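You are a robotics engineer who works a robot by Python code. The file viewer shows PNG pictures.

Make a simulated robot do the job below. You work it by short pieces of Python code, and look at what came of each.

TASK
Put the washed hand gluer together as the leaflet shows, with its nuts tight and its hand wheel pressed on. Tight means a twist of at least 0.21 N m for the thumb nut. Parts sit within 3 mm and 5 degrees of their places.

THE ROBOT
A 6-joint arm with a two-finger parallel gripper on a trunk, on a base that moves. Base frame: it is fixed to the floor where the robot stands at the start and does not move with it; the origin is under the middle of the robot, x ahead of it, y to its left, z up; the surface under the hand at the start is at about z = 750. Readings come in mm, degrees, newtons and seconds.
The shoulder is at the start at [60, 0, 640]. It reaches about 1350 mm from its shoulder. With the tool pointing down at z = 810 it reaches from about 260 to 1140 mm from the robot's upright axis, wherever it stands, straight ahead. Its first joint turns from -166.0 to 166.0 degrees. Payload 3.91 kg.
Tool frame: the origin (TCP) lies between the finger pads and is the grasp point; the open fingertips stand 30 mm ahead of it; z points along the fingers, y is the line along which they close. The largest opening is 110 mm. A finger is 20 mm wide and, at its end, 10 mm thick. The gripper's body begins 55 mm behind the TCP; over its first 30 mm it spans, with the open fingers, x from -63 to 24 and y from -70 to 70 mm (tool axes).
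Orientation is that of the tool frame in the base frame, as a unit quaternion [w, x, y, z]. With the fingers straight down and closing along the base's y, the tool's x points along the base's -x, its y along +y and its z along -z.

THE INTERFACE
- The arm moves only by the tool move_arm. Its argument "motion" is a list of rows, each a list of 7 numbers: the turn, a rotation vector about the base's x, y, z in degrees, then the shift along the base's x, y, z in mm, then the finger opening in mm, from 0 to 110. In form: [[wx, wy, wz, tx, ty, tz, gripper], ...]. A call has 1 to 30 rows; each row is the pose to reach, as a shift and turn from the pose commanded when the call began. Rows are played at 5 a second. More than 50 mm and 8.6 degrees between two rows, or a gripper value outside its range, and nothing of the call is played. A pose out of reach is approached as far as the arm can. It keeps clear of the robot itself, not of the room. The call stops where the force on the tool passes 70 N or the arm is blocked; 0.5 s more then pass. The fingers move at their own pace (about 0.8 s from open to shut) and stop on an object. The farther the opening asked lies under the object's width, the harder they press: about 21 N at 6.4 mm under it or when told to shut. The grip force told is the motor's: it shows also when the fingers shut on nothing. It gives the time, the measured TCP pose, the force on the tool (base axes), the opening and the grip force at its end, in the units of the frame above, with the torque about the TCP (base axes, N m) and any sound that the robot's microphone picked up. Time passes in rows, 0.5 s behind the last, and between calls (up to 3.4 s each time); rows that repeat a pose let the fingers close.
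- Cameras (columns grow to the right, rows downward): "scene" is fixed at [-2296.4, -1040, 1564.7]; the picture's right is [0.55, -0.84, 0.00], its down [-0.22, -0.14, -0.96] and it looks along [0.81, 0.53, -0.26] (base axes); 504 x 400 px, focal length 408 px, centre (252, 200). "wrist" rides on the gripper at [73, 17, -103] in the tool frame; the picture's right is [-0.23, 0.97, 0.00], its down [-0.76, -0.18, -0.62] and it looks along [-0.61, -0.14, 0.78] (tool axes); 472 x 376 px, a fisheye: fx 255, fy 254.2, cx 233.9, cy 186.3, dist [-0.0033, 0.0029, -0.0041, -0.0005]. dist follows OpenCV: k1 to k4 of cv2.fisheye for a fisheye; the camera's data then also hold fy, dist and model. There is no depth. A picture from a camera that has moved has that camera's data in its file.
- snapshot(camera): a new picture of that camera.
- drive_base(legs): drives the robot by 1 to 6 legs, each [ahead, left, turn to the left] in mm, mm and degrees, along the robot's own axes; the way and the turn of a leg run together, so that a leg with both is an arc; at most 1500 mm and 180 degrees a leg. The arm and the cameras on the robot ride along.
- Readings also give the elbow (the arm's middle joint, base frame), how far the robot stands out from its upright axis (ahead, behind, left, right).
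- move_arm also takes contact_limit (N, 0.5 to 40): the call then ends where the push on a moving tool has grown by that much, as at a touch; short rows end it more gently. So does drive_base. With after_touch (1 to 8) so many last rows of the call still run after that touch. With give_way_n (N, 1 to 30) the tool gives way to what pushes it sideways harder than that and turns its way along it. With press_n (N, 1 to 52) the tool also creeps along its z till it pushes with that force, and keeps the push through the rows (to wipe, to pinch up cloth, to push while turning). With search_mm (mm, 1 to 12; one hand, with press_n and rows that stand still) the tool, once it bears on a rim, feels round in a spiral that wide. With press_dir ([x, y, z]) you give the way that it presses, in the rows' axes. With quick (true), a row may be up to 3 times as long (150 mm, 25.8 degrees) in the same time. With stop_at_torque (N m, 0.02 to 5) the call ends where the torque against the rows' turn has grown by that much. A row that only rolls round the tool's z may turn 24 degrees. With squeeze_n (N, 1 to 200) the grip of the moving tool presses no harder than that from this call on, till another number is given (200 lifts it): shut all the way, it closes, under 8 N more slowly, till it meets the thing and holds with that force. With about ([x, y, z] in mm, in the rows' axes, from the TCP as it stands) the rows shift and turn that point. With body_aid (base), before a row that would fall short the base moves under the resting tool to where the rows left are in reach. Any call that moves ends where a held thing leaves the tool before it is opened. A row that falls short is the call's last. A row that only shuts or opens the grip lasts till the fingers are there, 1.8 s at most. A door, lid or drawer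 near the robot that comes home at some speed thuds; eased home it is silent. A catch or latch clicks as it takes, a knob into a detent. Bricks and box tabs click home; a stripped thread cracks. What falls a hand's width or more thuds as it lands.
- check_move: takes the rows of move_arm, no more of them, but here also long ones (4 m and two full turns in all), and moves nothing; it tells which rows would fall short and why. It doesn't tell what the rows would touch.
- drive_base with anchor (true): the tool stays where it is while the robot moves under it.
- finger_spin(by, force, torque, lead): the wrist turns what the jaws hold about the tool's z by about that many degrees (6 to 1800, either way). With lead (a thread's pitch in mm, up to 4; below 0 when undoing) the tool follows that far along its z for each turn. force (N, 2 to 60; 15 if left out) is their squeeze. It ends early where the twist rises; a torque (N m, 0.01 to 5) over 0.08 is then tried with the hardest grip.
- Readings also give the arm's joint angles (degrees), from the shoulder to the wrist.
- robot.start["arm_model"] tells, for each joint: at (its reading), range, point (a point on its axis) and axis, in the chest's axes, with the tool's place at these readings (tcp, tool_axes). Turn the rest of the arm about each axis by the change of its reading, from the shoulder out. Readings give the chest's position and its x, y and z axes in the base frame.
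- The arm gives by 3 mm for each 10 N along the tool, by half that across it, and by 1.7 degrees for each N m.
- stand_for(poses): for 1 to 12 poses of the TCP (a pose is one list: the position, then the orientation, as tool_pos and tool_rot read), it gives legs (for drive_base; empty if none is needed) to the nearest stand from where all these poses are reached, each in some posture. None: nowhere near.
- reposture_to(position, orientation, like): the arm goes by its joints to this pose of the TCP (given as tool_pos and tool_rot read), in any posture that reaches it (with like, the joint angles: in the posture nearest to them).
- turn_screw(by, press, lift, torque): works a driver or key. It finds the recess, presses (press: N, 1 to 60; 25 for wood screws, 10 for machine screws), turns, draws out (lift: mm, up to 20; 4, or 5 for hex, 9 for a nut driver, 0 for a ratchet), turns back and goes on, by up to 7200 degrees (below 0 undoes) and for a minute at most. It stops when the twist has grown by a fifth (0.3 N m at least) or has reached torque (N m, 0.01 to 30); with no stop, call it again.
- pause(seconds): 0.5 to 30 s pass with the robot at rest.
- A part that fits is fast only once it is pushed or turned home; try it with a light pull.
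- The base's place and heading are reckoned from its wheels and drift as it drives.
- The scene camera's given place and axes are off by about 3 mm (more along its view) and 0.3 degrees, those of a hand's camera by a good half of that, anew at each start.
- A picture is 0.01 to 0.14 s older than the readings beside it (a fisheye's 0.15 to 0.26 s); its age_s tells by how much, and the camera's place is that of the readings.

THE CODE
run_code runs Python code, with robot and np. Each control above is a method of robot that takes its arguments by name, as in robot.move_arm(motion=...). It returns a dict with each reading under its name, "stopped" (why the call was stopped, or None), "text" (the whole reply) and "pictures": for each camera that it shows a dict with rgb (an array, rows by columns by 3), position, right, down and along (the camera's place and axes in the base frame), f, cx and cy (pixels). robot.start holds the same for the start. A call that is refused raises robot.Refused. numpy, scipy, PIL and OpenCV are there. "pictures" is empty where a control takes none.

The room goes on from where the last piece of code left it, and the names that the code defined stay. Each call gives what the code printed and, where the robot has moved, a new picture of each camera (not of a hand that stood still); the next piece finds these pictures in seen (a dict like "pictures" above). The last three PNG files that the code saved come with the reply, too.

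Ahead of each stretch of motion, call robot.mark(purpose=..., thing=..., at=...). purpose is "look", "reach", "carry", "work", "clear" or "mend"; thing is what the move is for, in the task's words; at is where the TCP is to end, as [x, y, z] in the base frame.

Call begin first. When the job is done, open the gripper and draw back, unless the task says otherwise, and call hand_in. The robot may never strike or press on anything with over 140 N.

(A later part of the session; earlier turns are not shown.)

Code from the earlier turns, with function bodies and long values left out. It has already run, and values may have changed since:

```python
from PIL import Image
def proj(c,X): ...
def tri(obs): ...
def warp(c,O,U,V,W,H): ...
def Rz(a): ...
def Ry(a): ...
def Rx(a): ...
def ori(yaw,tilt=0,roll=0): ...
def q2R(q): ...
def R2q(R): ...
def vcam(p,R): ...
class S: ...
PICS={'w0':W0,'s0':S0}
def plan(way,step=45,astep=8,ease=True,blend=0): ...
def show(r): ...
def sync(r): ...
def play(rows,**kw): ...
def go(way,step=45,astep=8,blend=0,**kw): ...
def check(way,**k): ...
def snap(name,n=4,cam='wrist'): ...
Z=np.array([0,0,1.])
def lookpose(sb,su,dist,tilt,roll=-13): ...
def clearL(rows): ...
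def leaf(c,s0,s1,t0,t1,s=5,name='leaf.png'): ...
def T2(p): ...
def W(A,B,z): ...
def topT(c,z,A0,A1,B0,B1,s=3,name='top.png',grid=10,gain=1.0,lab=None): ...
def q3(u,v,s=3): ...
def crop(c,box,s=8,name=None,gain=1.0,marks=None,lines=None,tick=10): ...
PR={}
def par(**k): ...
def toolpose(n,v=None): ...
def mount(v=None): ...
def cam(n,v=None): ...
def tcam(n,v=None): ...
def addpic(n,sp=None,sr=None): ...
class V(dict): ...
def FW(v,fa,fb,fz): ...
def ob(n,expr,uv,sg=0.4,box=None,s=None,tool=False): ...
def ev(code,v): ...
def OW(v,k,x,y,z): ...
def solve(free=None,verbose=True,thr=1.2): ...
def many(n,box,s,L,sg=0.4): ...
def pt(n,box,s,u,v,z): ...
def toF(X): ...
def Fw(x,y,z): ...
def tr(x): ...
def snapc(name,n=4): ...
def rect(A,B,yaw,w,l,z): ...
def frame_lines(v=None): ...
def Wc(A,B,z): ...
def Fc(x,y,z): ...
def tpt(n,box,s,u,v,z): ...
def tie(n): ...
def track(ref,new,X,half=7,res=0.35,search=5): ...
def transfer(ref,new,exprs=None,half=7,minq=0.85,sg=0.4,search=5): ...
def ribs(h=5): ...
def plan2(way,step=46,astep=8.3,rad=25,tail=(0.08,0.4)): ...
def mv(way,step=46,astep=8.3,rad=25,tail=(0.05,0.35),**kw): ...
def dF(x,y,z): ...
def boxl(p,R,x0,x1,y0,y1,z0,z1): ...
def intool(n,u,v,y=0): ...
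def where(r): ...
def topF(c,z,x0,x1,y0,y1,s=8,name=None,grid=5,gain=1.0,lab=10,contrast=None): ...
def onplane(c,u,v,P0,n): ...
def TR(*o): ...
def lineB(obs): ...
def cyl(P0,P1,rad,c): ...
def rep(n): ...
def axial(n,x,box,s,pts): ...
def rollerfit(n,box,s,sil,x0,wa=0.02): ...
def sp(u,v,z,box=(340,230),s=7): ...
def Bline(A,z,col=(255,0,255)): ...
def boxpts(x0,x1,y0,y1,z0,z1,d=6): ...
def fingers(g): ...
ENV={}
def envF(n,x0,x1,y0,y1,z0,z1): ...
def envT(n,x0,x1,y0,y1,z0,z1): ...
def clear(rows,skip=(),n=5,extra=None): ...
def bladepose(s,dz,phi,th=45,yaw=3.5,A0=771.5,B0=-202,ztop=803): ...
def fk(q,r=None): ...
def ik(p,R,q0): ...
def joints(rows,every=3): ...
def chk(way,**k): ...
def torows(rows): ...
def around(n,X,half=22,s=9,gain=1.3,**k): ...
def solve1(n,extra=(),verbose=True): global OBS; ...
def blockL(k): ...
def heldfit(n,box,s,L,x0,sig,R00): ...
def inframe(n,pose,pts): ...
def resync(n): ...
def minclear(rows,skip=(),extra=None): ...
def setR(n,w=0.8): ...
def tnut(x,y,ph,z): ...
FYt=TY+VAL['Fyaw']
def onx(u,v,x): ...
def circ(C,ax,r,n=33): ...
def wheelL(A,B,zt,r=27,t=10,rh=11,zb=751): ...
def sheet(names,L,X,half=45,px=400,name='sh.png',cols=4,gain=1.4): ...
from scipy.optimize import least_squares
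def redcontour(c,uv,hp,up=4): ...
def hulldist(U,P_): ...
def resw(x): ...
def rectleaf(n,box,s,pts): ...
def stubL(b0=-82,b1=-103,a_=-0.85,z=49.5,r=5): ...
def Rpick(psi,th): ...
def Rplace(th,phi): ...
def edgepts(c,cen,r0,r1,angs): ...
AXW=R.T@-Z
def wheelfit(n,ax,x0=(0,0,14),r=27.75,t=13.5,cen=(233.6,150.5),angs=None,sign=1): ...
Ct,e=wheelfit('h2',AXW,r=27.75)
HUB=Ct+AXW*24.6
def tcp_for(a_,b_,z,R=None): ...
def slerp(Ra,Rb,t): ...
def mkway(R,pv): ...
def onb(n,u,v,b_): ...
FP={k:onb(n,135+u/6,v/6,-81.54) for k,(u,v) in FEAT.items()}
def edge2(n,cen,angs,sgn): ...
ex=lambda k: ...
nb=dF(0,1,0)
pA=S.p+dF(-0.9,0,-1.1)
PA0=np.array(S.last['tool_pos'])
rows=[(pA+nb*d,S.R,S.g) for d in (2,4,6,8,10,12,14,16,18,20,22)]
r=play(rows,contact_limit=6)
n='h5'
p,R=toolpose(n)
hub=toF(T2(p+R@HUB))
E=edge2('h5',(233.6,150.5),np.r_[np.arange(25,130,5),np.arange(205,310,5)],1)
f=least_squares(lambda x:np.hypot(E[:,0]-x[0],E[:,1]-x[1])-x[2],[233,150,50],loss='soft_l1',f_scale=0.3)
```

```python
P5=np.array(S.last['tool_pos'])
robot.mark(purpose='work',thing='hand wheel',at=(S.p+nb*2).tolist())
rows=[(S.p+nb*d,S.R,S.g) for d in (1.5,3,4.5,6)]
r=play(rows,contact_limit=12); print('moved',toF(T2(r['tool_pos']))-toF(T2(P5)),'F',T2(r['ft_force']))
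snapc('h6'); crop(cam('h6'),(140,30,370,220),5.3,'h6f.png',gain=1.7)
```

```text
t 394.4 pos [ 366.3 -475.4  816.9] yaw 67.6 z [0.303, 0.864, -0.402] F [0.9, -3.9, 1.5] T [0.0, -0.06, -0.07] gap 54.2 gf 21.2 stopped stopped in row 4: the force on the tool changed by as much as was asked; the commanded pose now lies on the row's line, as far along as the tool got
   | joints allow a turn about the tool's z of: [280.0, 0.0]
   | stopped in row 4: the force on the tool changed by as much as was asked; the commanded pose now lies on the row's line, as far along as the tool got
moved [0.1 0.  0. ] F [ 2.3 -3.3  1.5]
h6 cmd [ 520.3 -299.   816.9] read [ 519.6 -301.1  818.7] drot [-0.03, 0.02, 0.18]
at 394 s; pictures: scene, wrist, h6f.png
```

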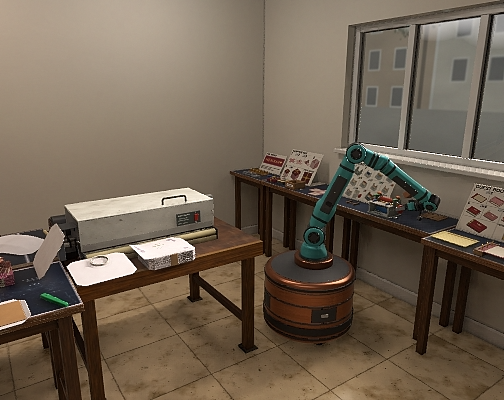

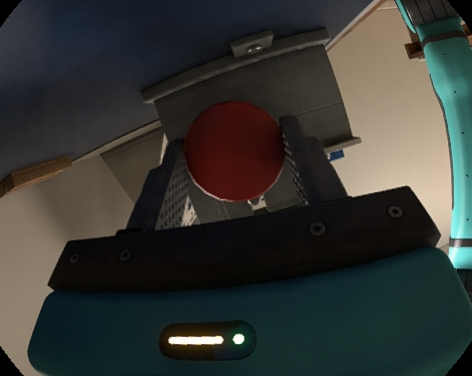

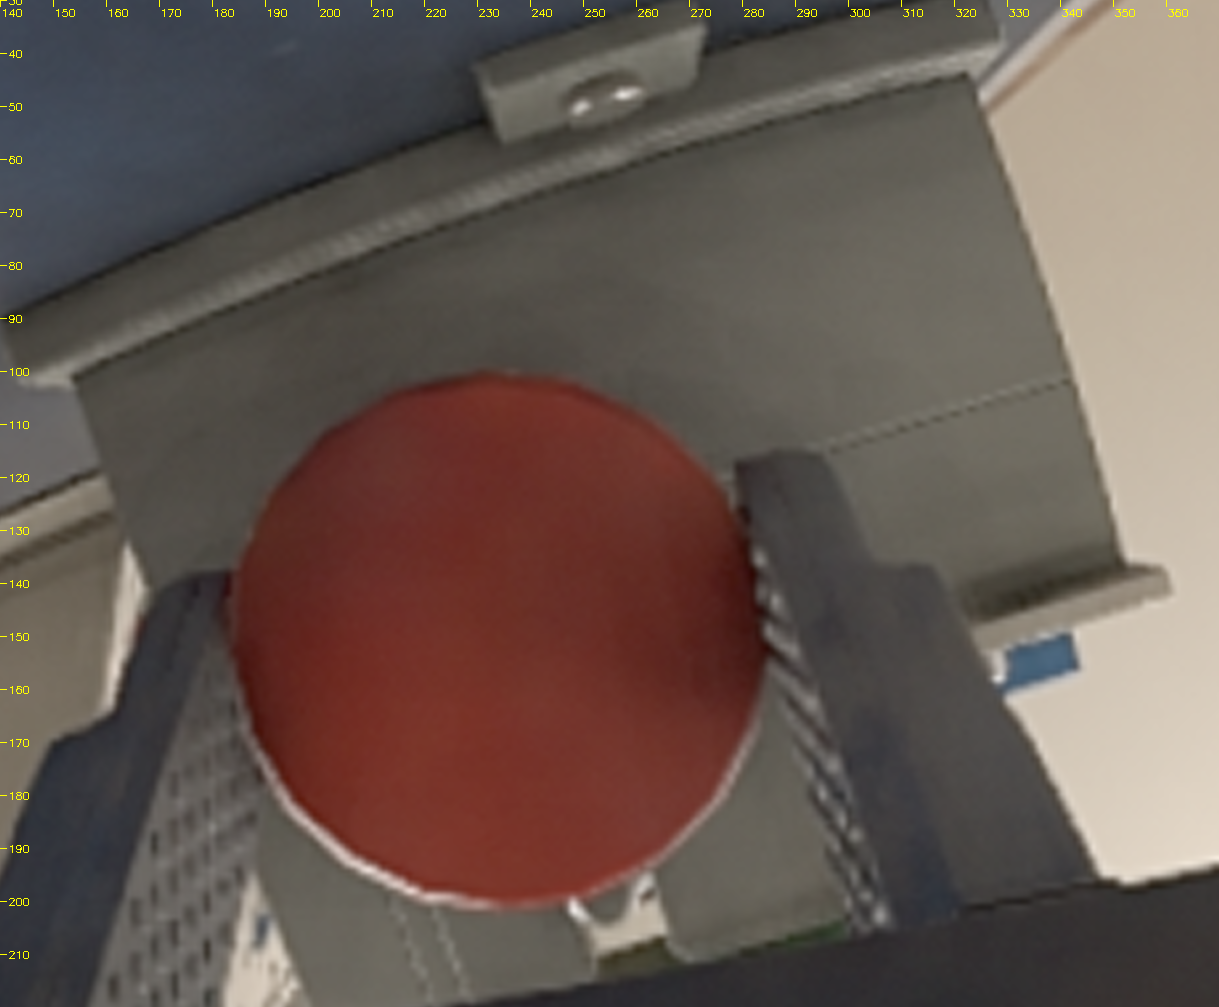

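```python
robot.mark(purpose='work',thing='hand wheel',at=(S.p-nb*3).tolist())
rows=[(S.p-nb*d,S.R,S.g) for d in (1.5,3,4.5,6,7.5,9)]
r=play(rows,contact_limit=7); print('moved',toF(T2(r['tool_pos']))-toF(T2(P5)),'F',T2(r['ft_force']))
snapc('h7'); crop(cam('h7'),(140,30,370,220),5.3,'h7f.png',gain=1.7)
```

```text
t 395.6 pos [ 365.9 -475.9  816.9] yaw 67.8 z [0.299, 0.865, -0.403] F [-0.9, -0.5, 2.2] T [0.08, 0.01, -0.04] gap 54.2 gf 21.2 stopped stopped in row 3: the force on the tool changed by as much as was asked; the commanded pose now lies on the row's line, as far along as the tool got
   | joints allow a turn about the tool's z of: [280.0, 0.0]
   | stopped in row 3: the force on the tool changed by as much as was asked; the commanded pose now lies on the row's line, as far along as the tool got
moved [-0.1 -0.6  0. ] F [-0.6 -0.8  2.2]
h7 cmd [ 520.2 -299.7  816.9] read [ 519.4 -301.6  818.6] drot [0.06, -0.08, 0.01]
at 396 s; pictures: scene, wrist, h7f.png
```

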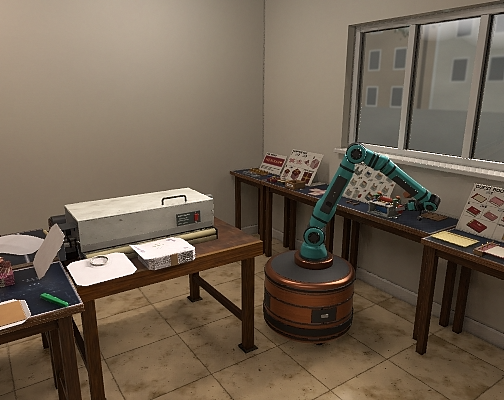

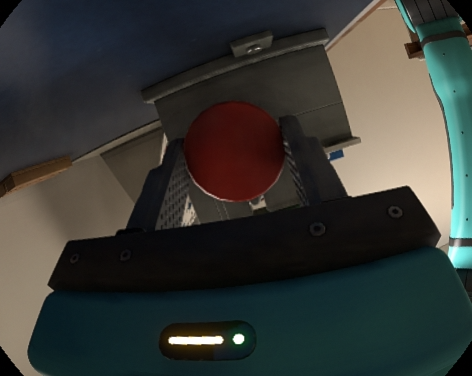

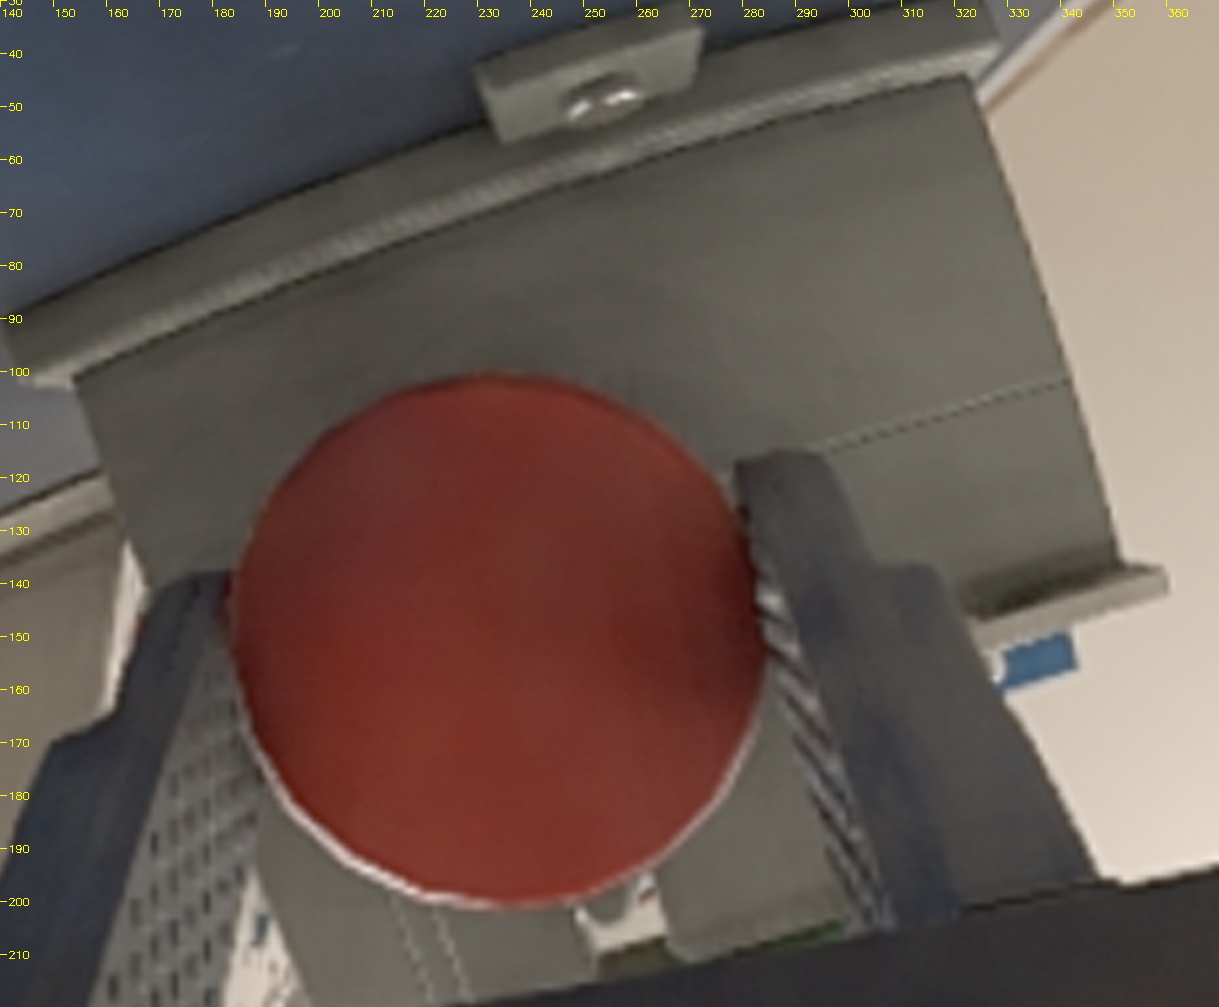

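```python
ENV['wheelF']=(np.array([492.,-290,782]),np.array([549.,-263,838.5]))
RF_=ori(FYt+90,8); pf=W(505,-300,1030)
p0=S.p.copy(); R0_=S.R.copy(); g0=S.g; S.g=72
way=[(p0-R0_[:,2]*35,None,74),(W(518,-350,905),slerp(R0_,RF_,0.3),80),(pf,RF_,80)]
rows=plan2(way,rad=20); dense=plan2(way,step=6,astep=3,rad=20); S.g=g0
m=minclear(dense); joints(rows,3); t=robot.check_move(motion=torows(rows))['text']; print(t,len(rows))
```

```text
clearances [('fingers', 'wheelF', 4.7, 0), ('fingers', 'plateF', 15.1, 0), ('fingers', 'highR', 19.4, 0), ('fingers', 'lowR', 19.9, 0), ('fingers', 'pinFR', 24.0, 0)] of 43
1 [  71.    18.9  104.    36.6  111.3 -138.7]
4 [  69.3   10.5   98.5   25.7  104.1 -135.6]
7 [  63.8    1.4   97.6   13.3   94.3 -131.1]
10 [  60.5   -2.4   97.3    6.2   90.  -128.1]
every row is in reach 10
at 396 s; pictures: scene, wrist
```

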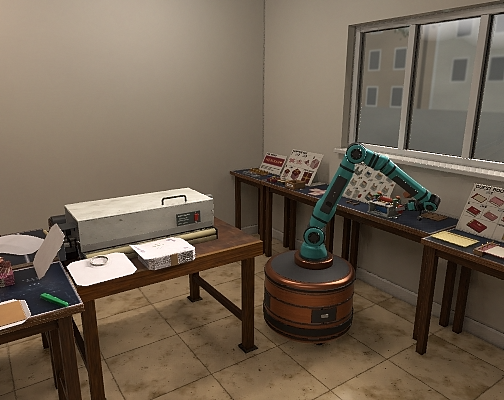

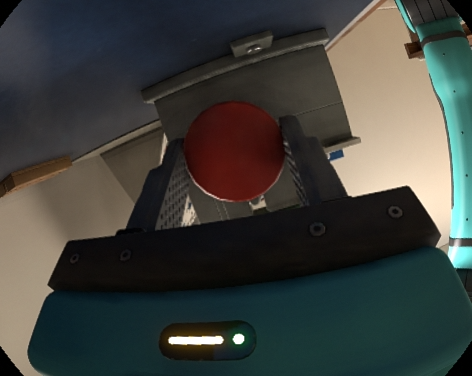

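```python
RF_=ori(FYt+90,2); pf=W(505,-245,1040)
robot.mark(purpose='clear',thing='hand wheel',at=pf.tolist())
r=play([(S.p,S.R,72)])
if not r['stopped'] and r['finger_gap']>66:
    way=[(p0-R0_[:,2]*35,None,74),(W(518,-345,905),slerp(R0_,RF_,0.3),84),(pf,RF_,100)]
    rows=plan2(way,rad=20); m=minclear(plan2(way,step=6,astep=3,rad=20)); t=robot.check_move(motion=torows(rows))['text']; print(t)
    if m>3 and t.startswith('every'):
        r=play(rows); S.last=robot.pause(seconds=0.5); snapc('z1',8)
        crop(cam('z1'),(150,0,330,200),5.5,'z1.png',gain=1.3)
```

```text
t 396.8 pos [ 364.3 -476.6  816.2] yaw 67.8 z [0.301, 0.866, -0.4] F [0.0, 0.5, 0.1] T [0.02, 0.04, 0.0] gap 71.9 gf 0.1 stopped None
   | mean force: [-0.04, 0.32, 0.39]
   | joints allow a turn about the tool's z of: [280.0, 0.0]
clearances [('fingers', 'wheelF', 4.7, 0), ('fingers', 'plateF', 15.1, 0), ('fingers', 'highR', 19.5, 0), ('fingers', 'lowR', 19.9, 0), ('fingers', 'pinFR', 24.1, 0)] of 48
every row is in reach
t 399.4 pos [ 370.5 -418.2 1038.9] yaw 67.2 z [0.013, 0.03, -0.999] F [-0.5, -1.2, 0.0] T [0.02, -0.01, 0.01] gap 98.7 gf 0.0 stopped None
   | joints allow a turn about the tool's z of: [290.0, -50.0]
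z1 cmd [ 505. -245. 1040.] read [ 503.  -244.8 1041. ] drot [-0.02, -0.05, -0.18]
at 400 s; pictures: scene, wrist, z1.png
```

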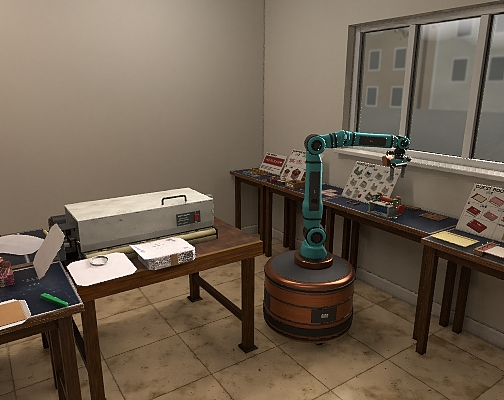

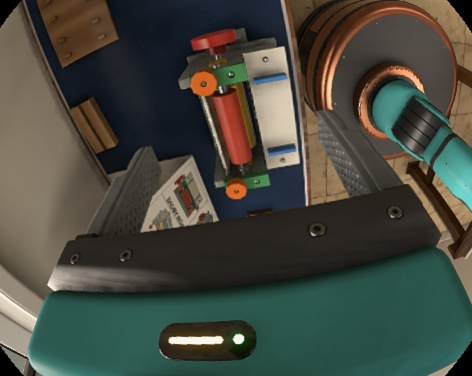

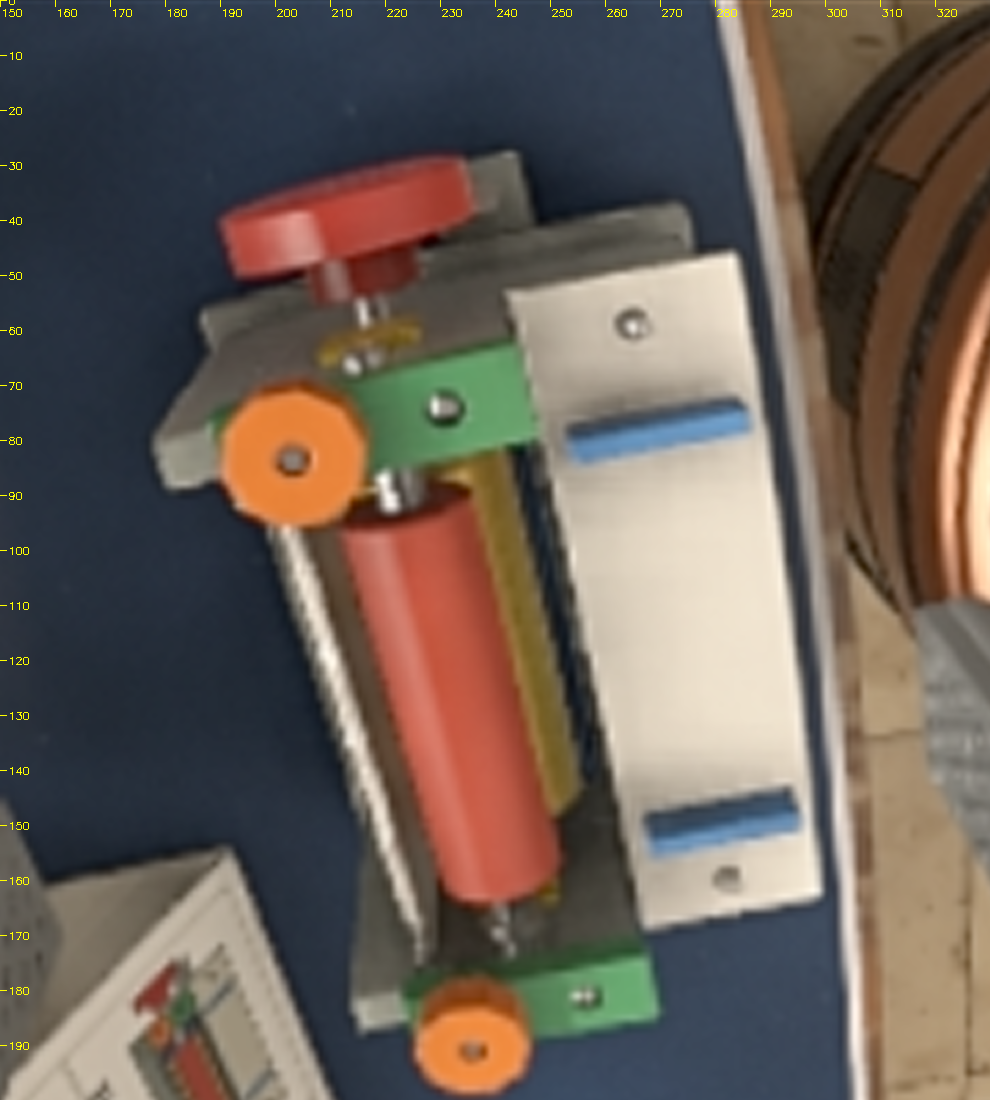

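```python
n='z1'
for k in 'xyz': PR[n+'_'+k]=(0,2.0)
many(n,(150,0),5.5,[('F(p3,-bp,h2+hs)',293,459),('F(p3,bp,h2+hs)',473,1050),('F(p2,-bp,h2+hp)',445,408),('F(p2,bp,h2+hp)',586,996),('F(p1,-bp,h1+hp)',632,327),('F(p1,bp,h1+hp)',728,879),('F(luga0,-lugb,lugz)',518,151)],0.4)
solve1(n)
nbv=dF(0,1,0)
L=[circ(Fw(-0.85,b_,49.2),nbv,r_) for b_,r_ in((-92.5,13),(-104.2,27.7),(-117.7,27.7))]
L+=[[Fw(a_,b_,71.4) for a_,b_ in((-82.1,-88),(-32.1,-88),(-32.1,88),(-82.1,88),(-82.1,-88))]]
L+=[(circ(Fw(-0.85,b_,86.7),nbv,15),(0,255,0)) for b_ in(-51,51)]
crop(cam(n),(170,15,310,205),6,'z1o.png',gain=1.3,lines=L)
a1=topF(cam(n),49.2,-45,40,-130,-60,s=9,gain=1.3); Image.fromarray(a1).save('z1t.png')
s=snap('sZ',6,'scene'); o1=crop(PICS['s0'],(330,140,490,250),5,None,gain=1.2); o2=crop(s,(330,140,490,250),5,None,gain=1.2); Image.fromarray(np.hstack([o1,o2])).save('sc.png')
```

```text
[(-0.9, 0.4), (-0.5, -0.7), (0.1, -0.3), (0.4, -0.8), (0.7, 0.1), (0.5, 0.8), (-0.3, 0.3)]
z1 tcp in frame [-16.6 -73.4 278.9] yaw 89.86 z*100 [  0.1   3.5 -99.9] true-cmd [-0.4 -0.3 -0.3]
at 400 s; pictures: z1o.png, z1t.png, sc.png
```

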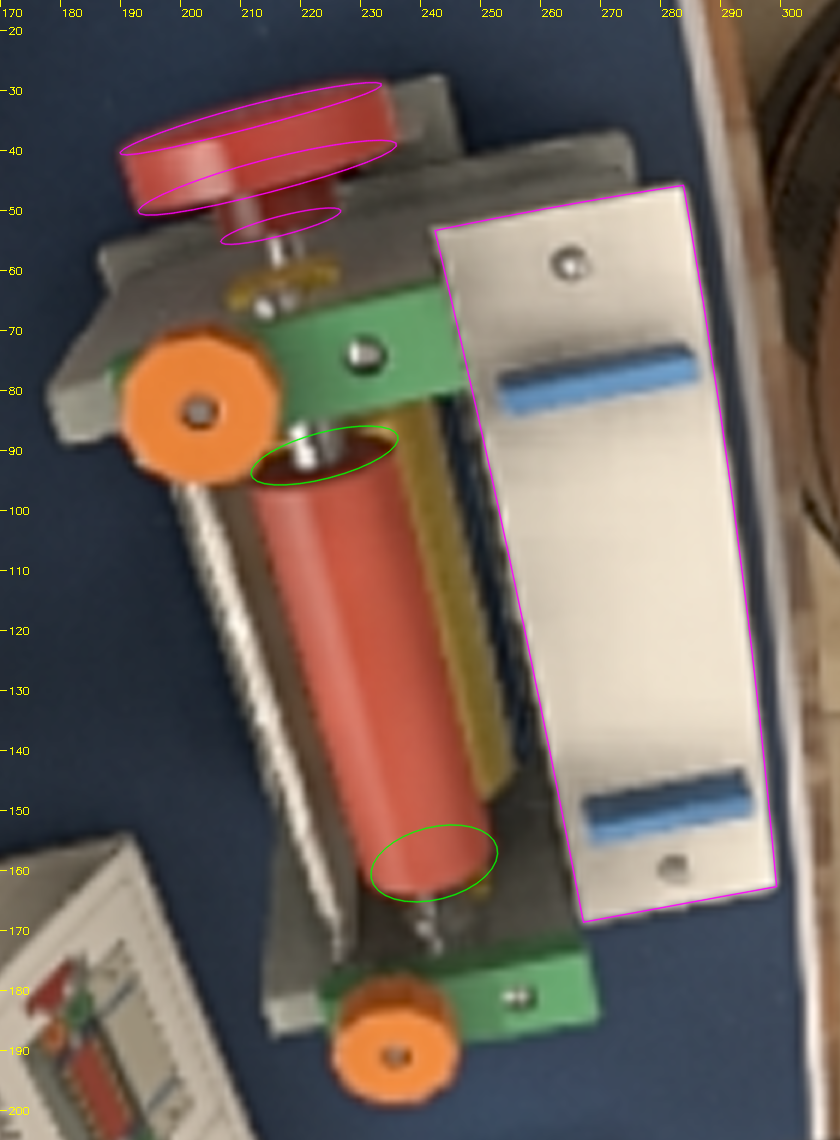

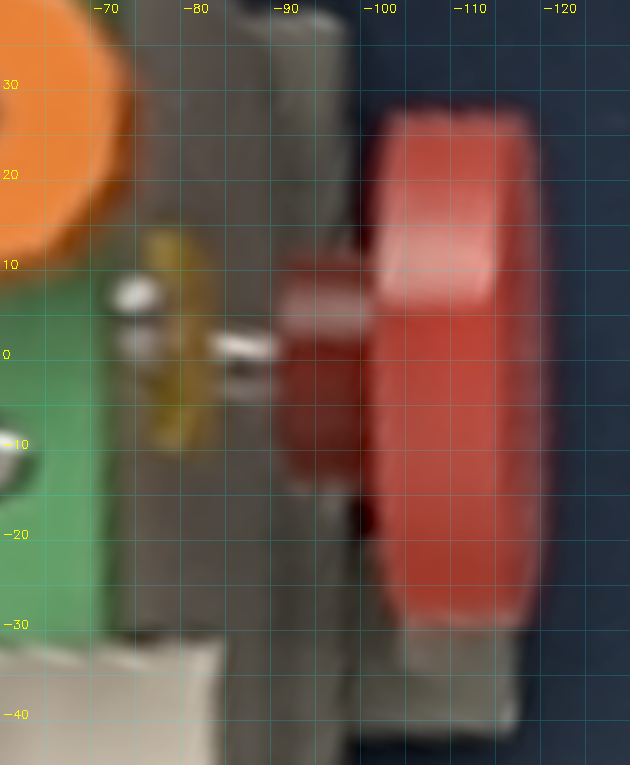

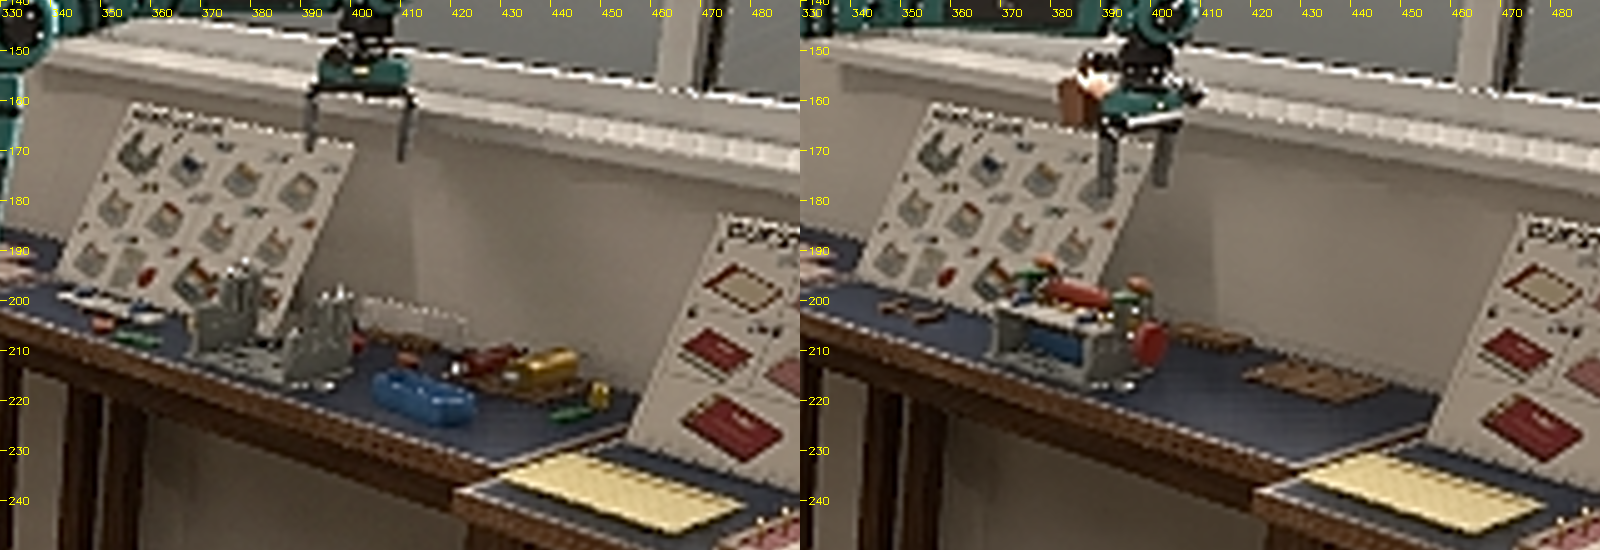

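Request:
hand_in()

```text
Handed in.
```

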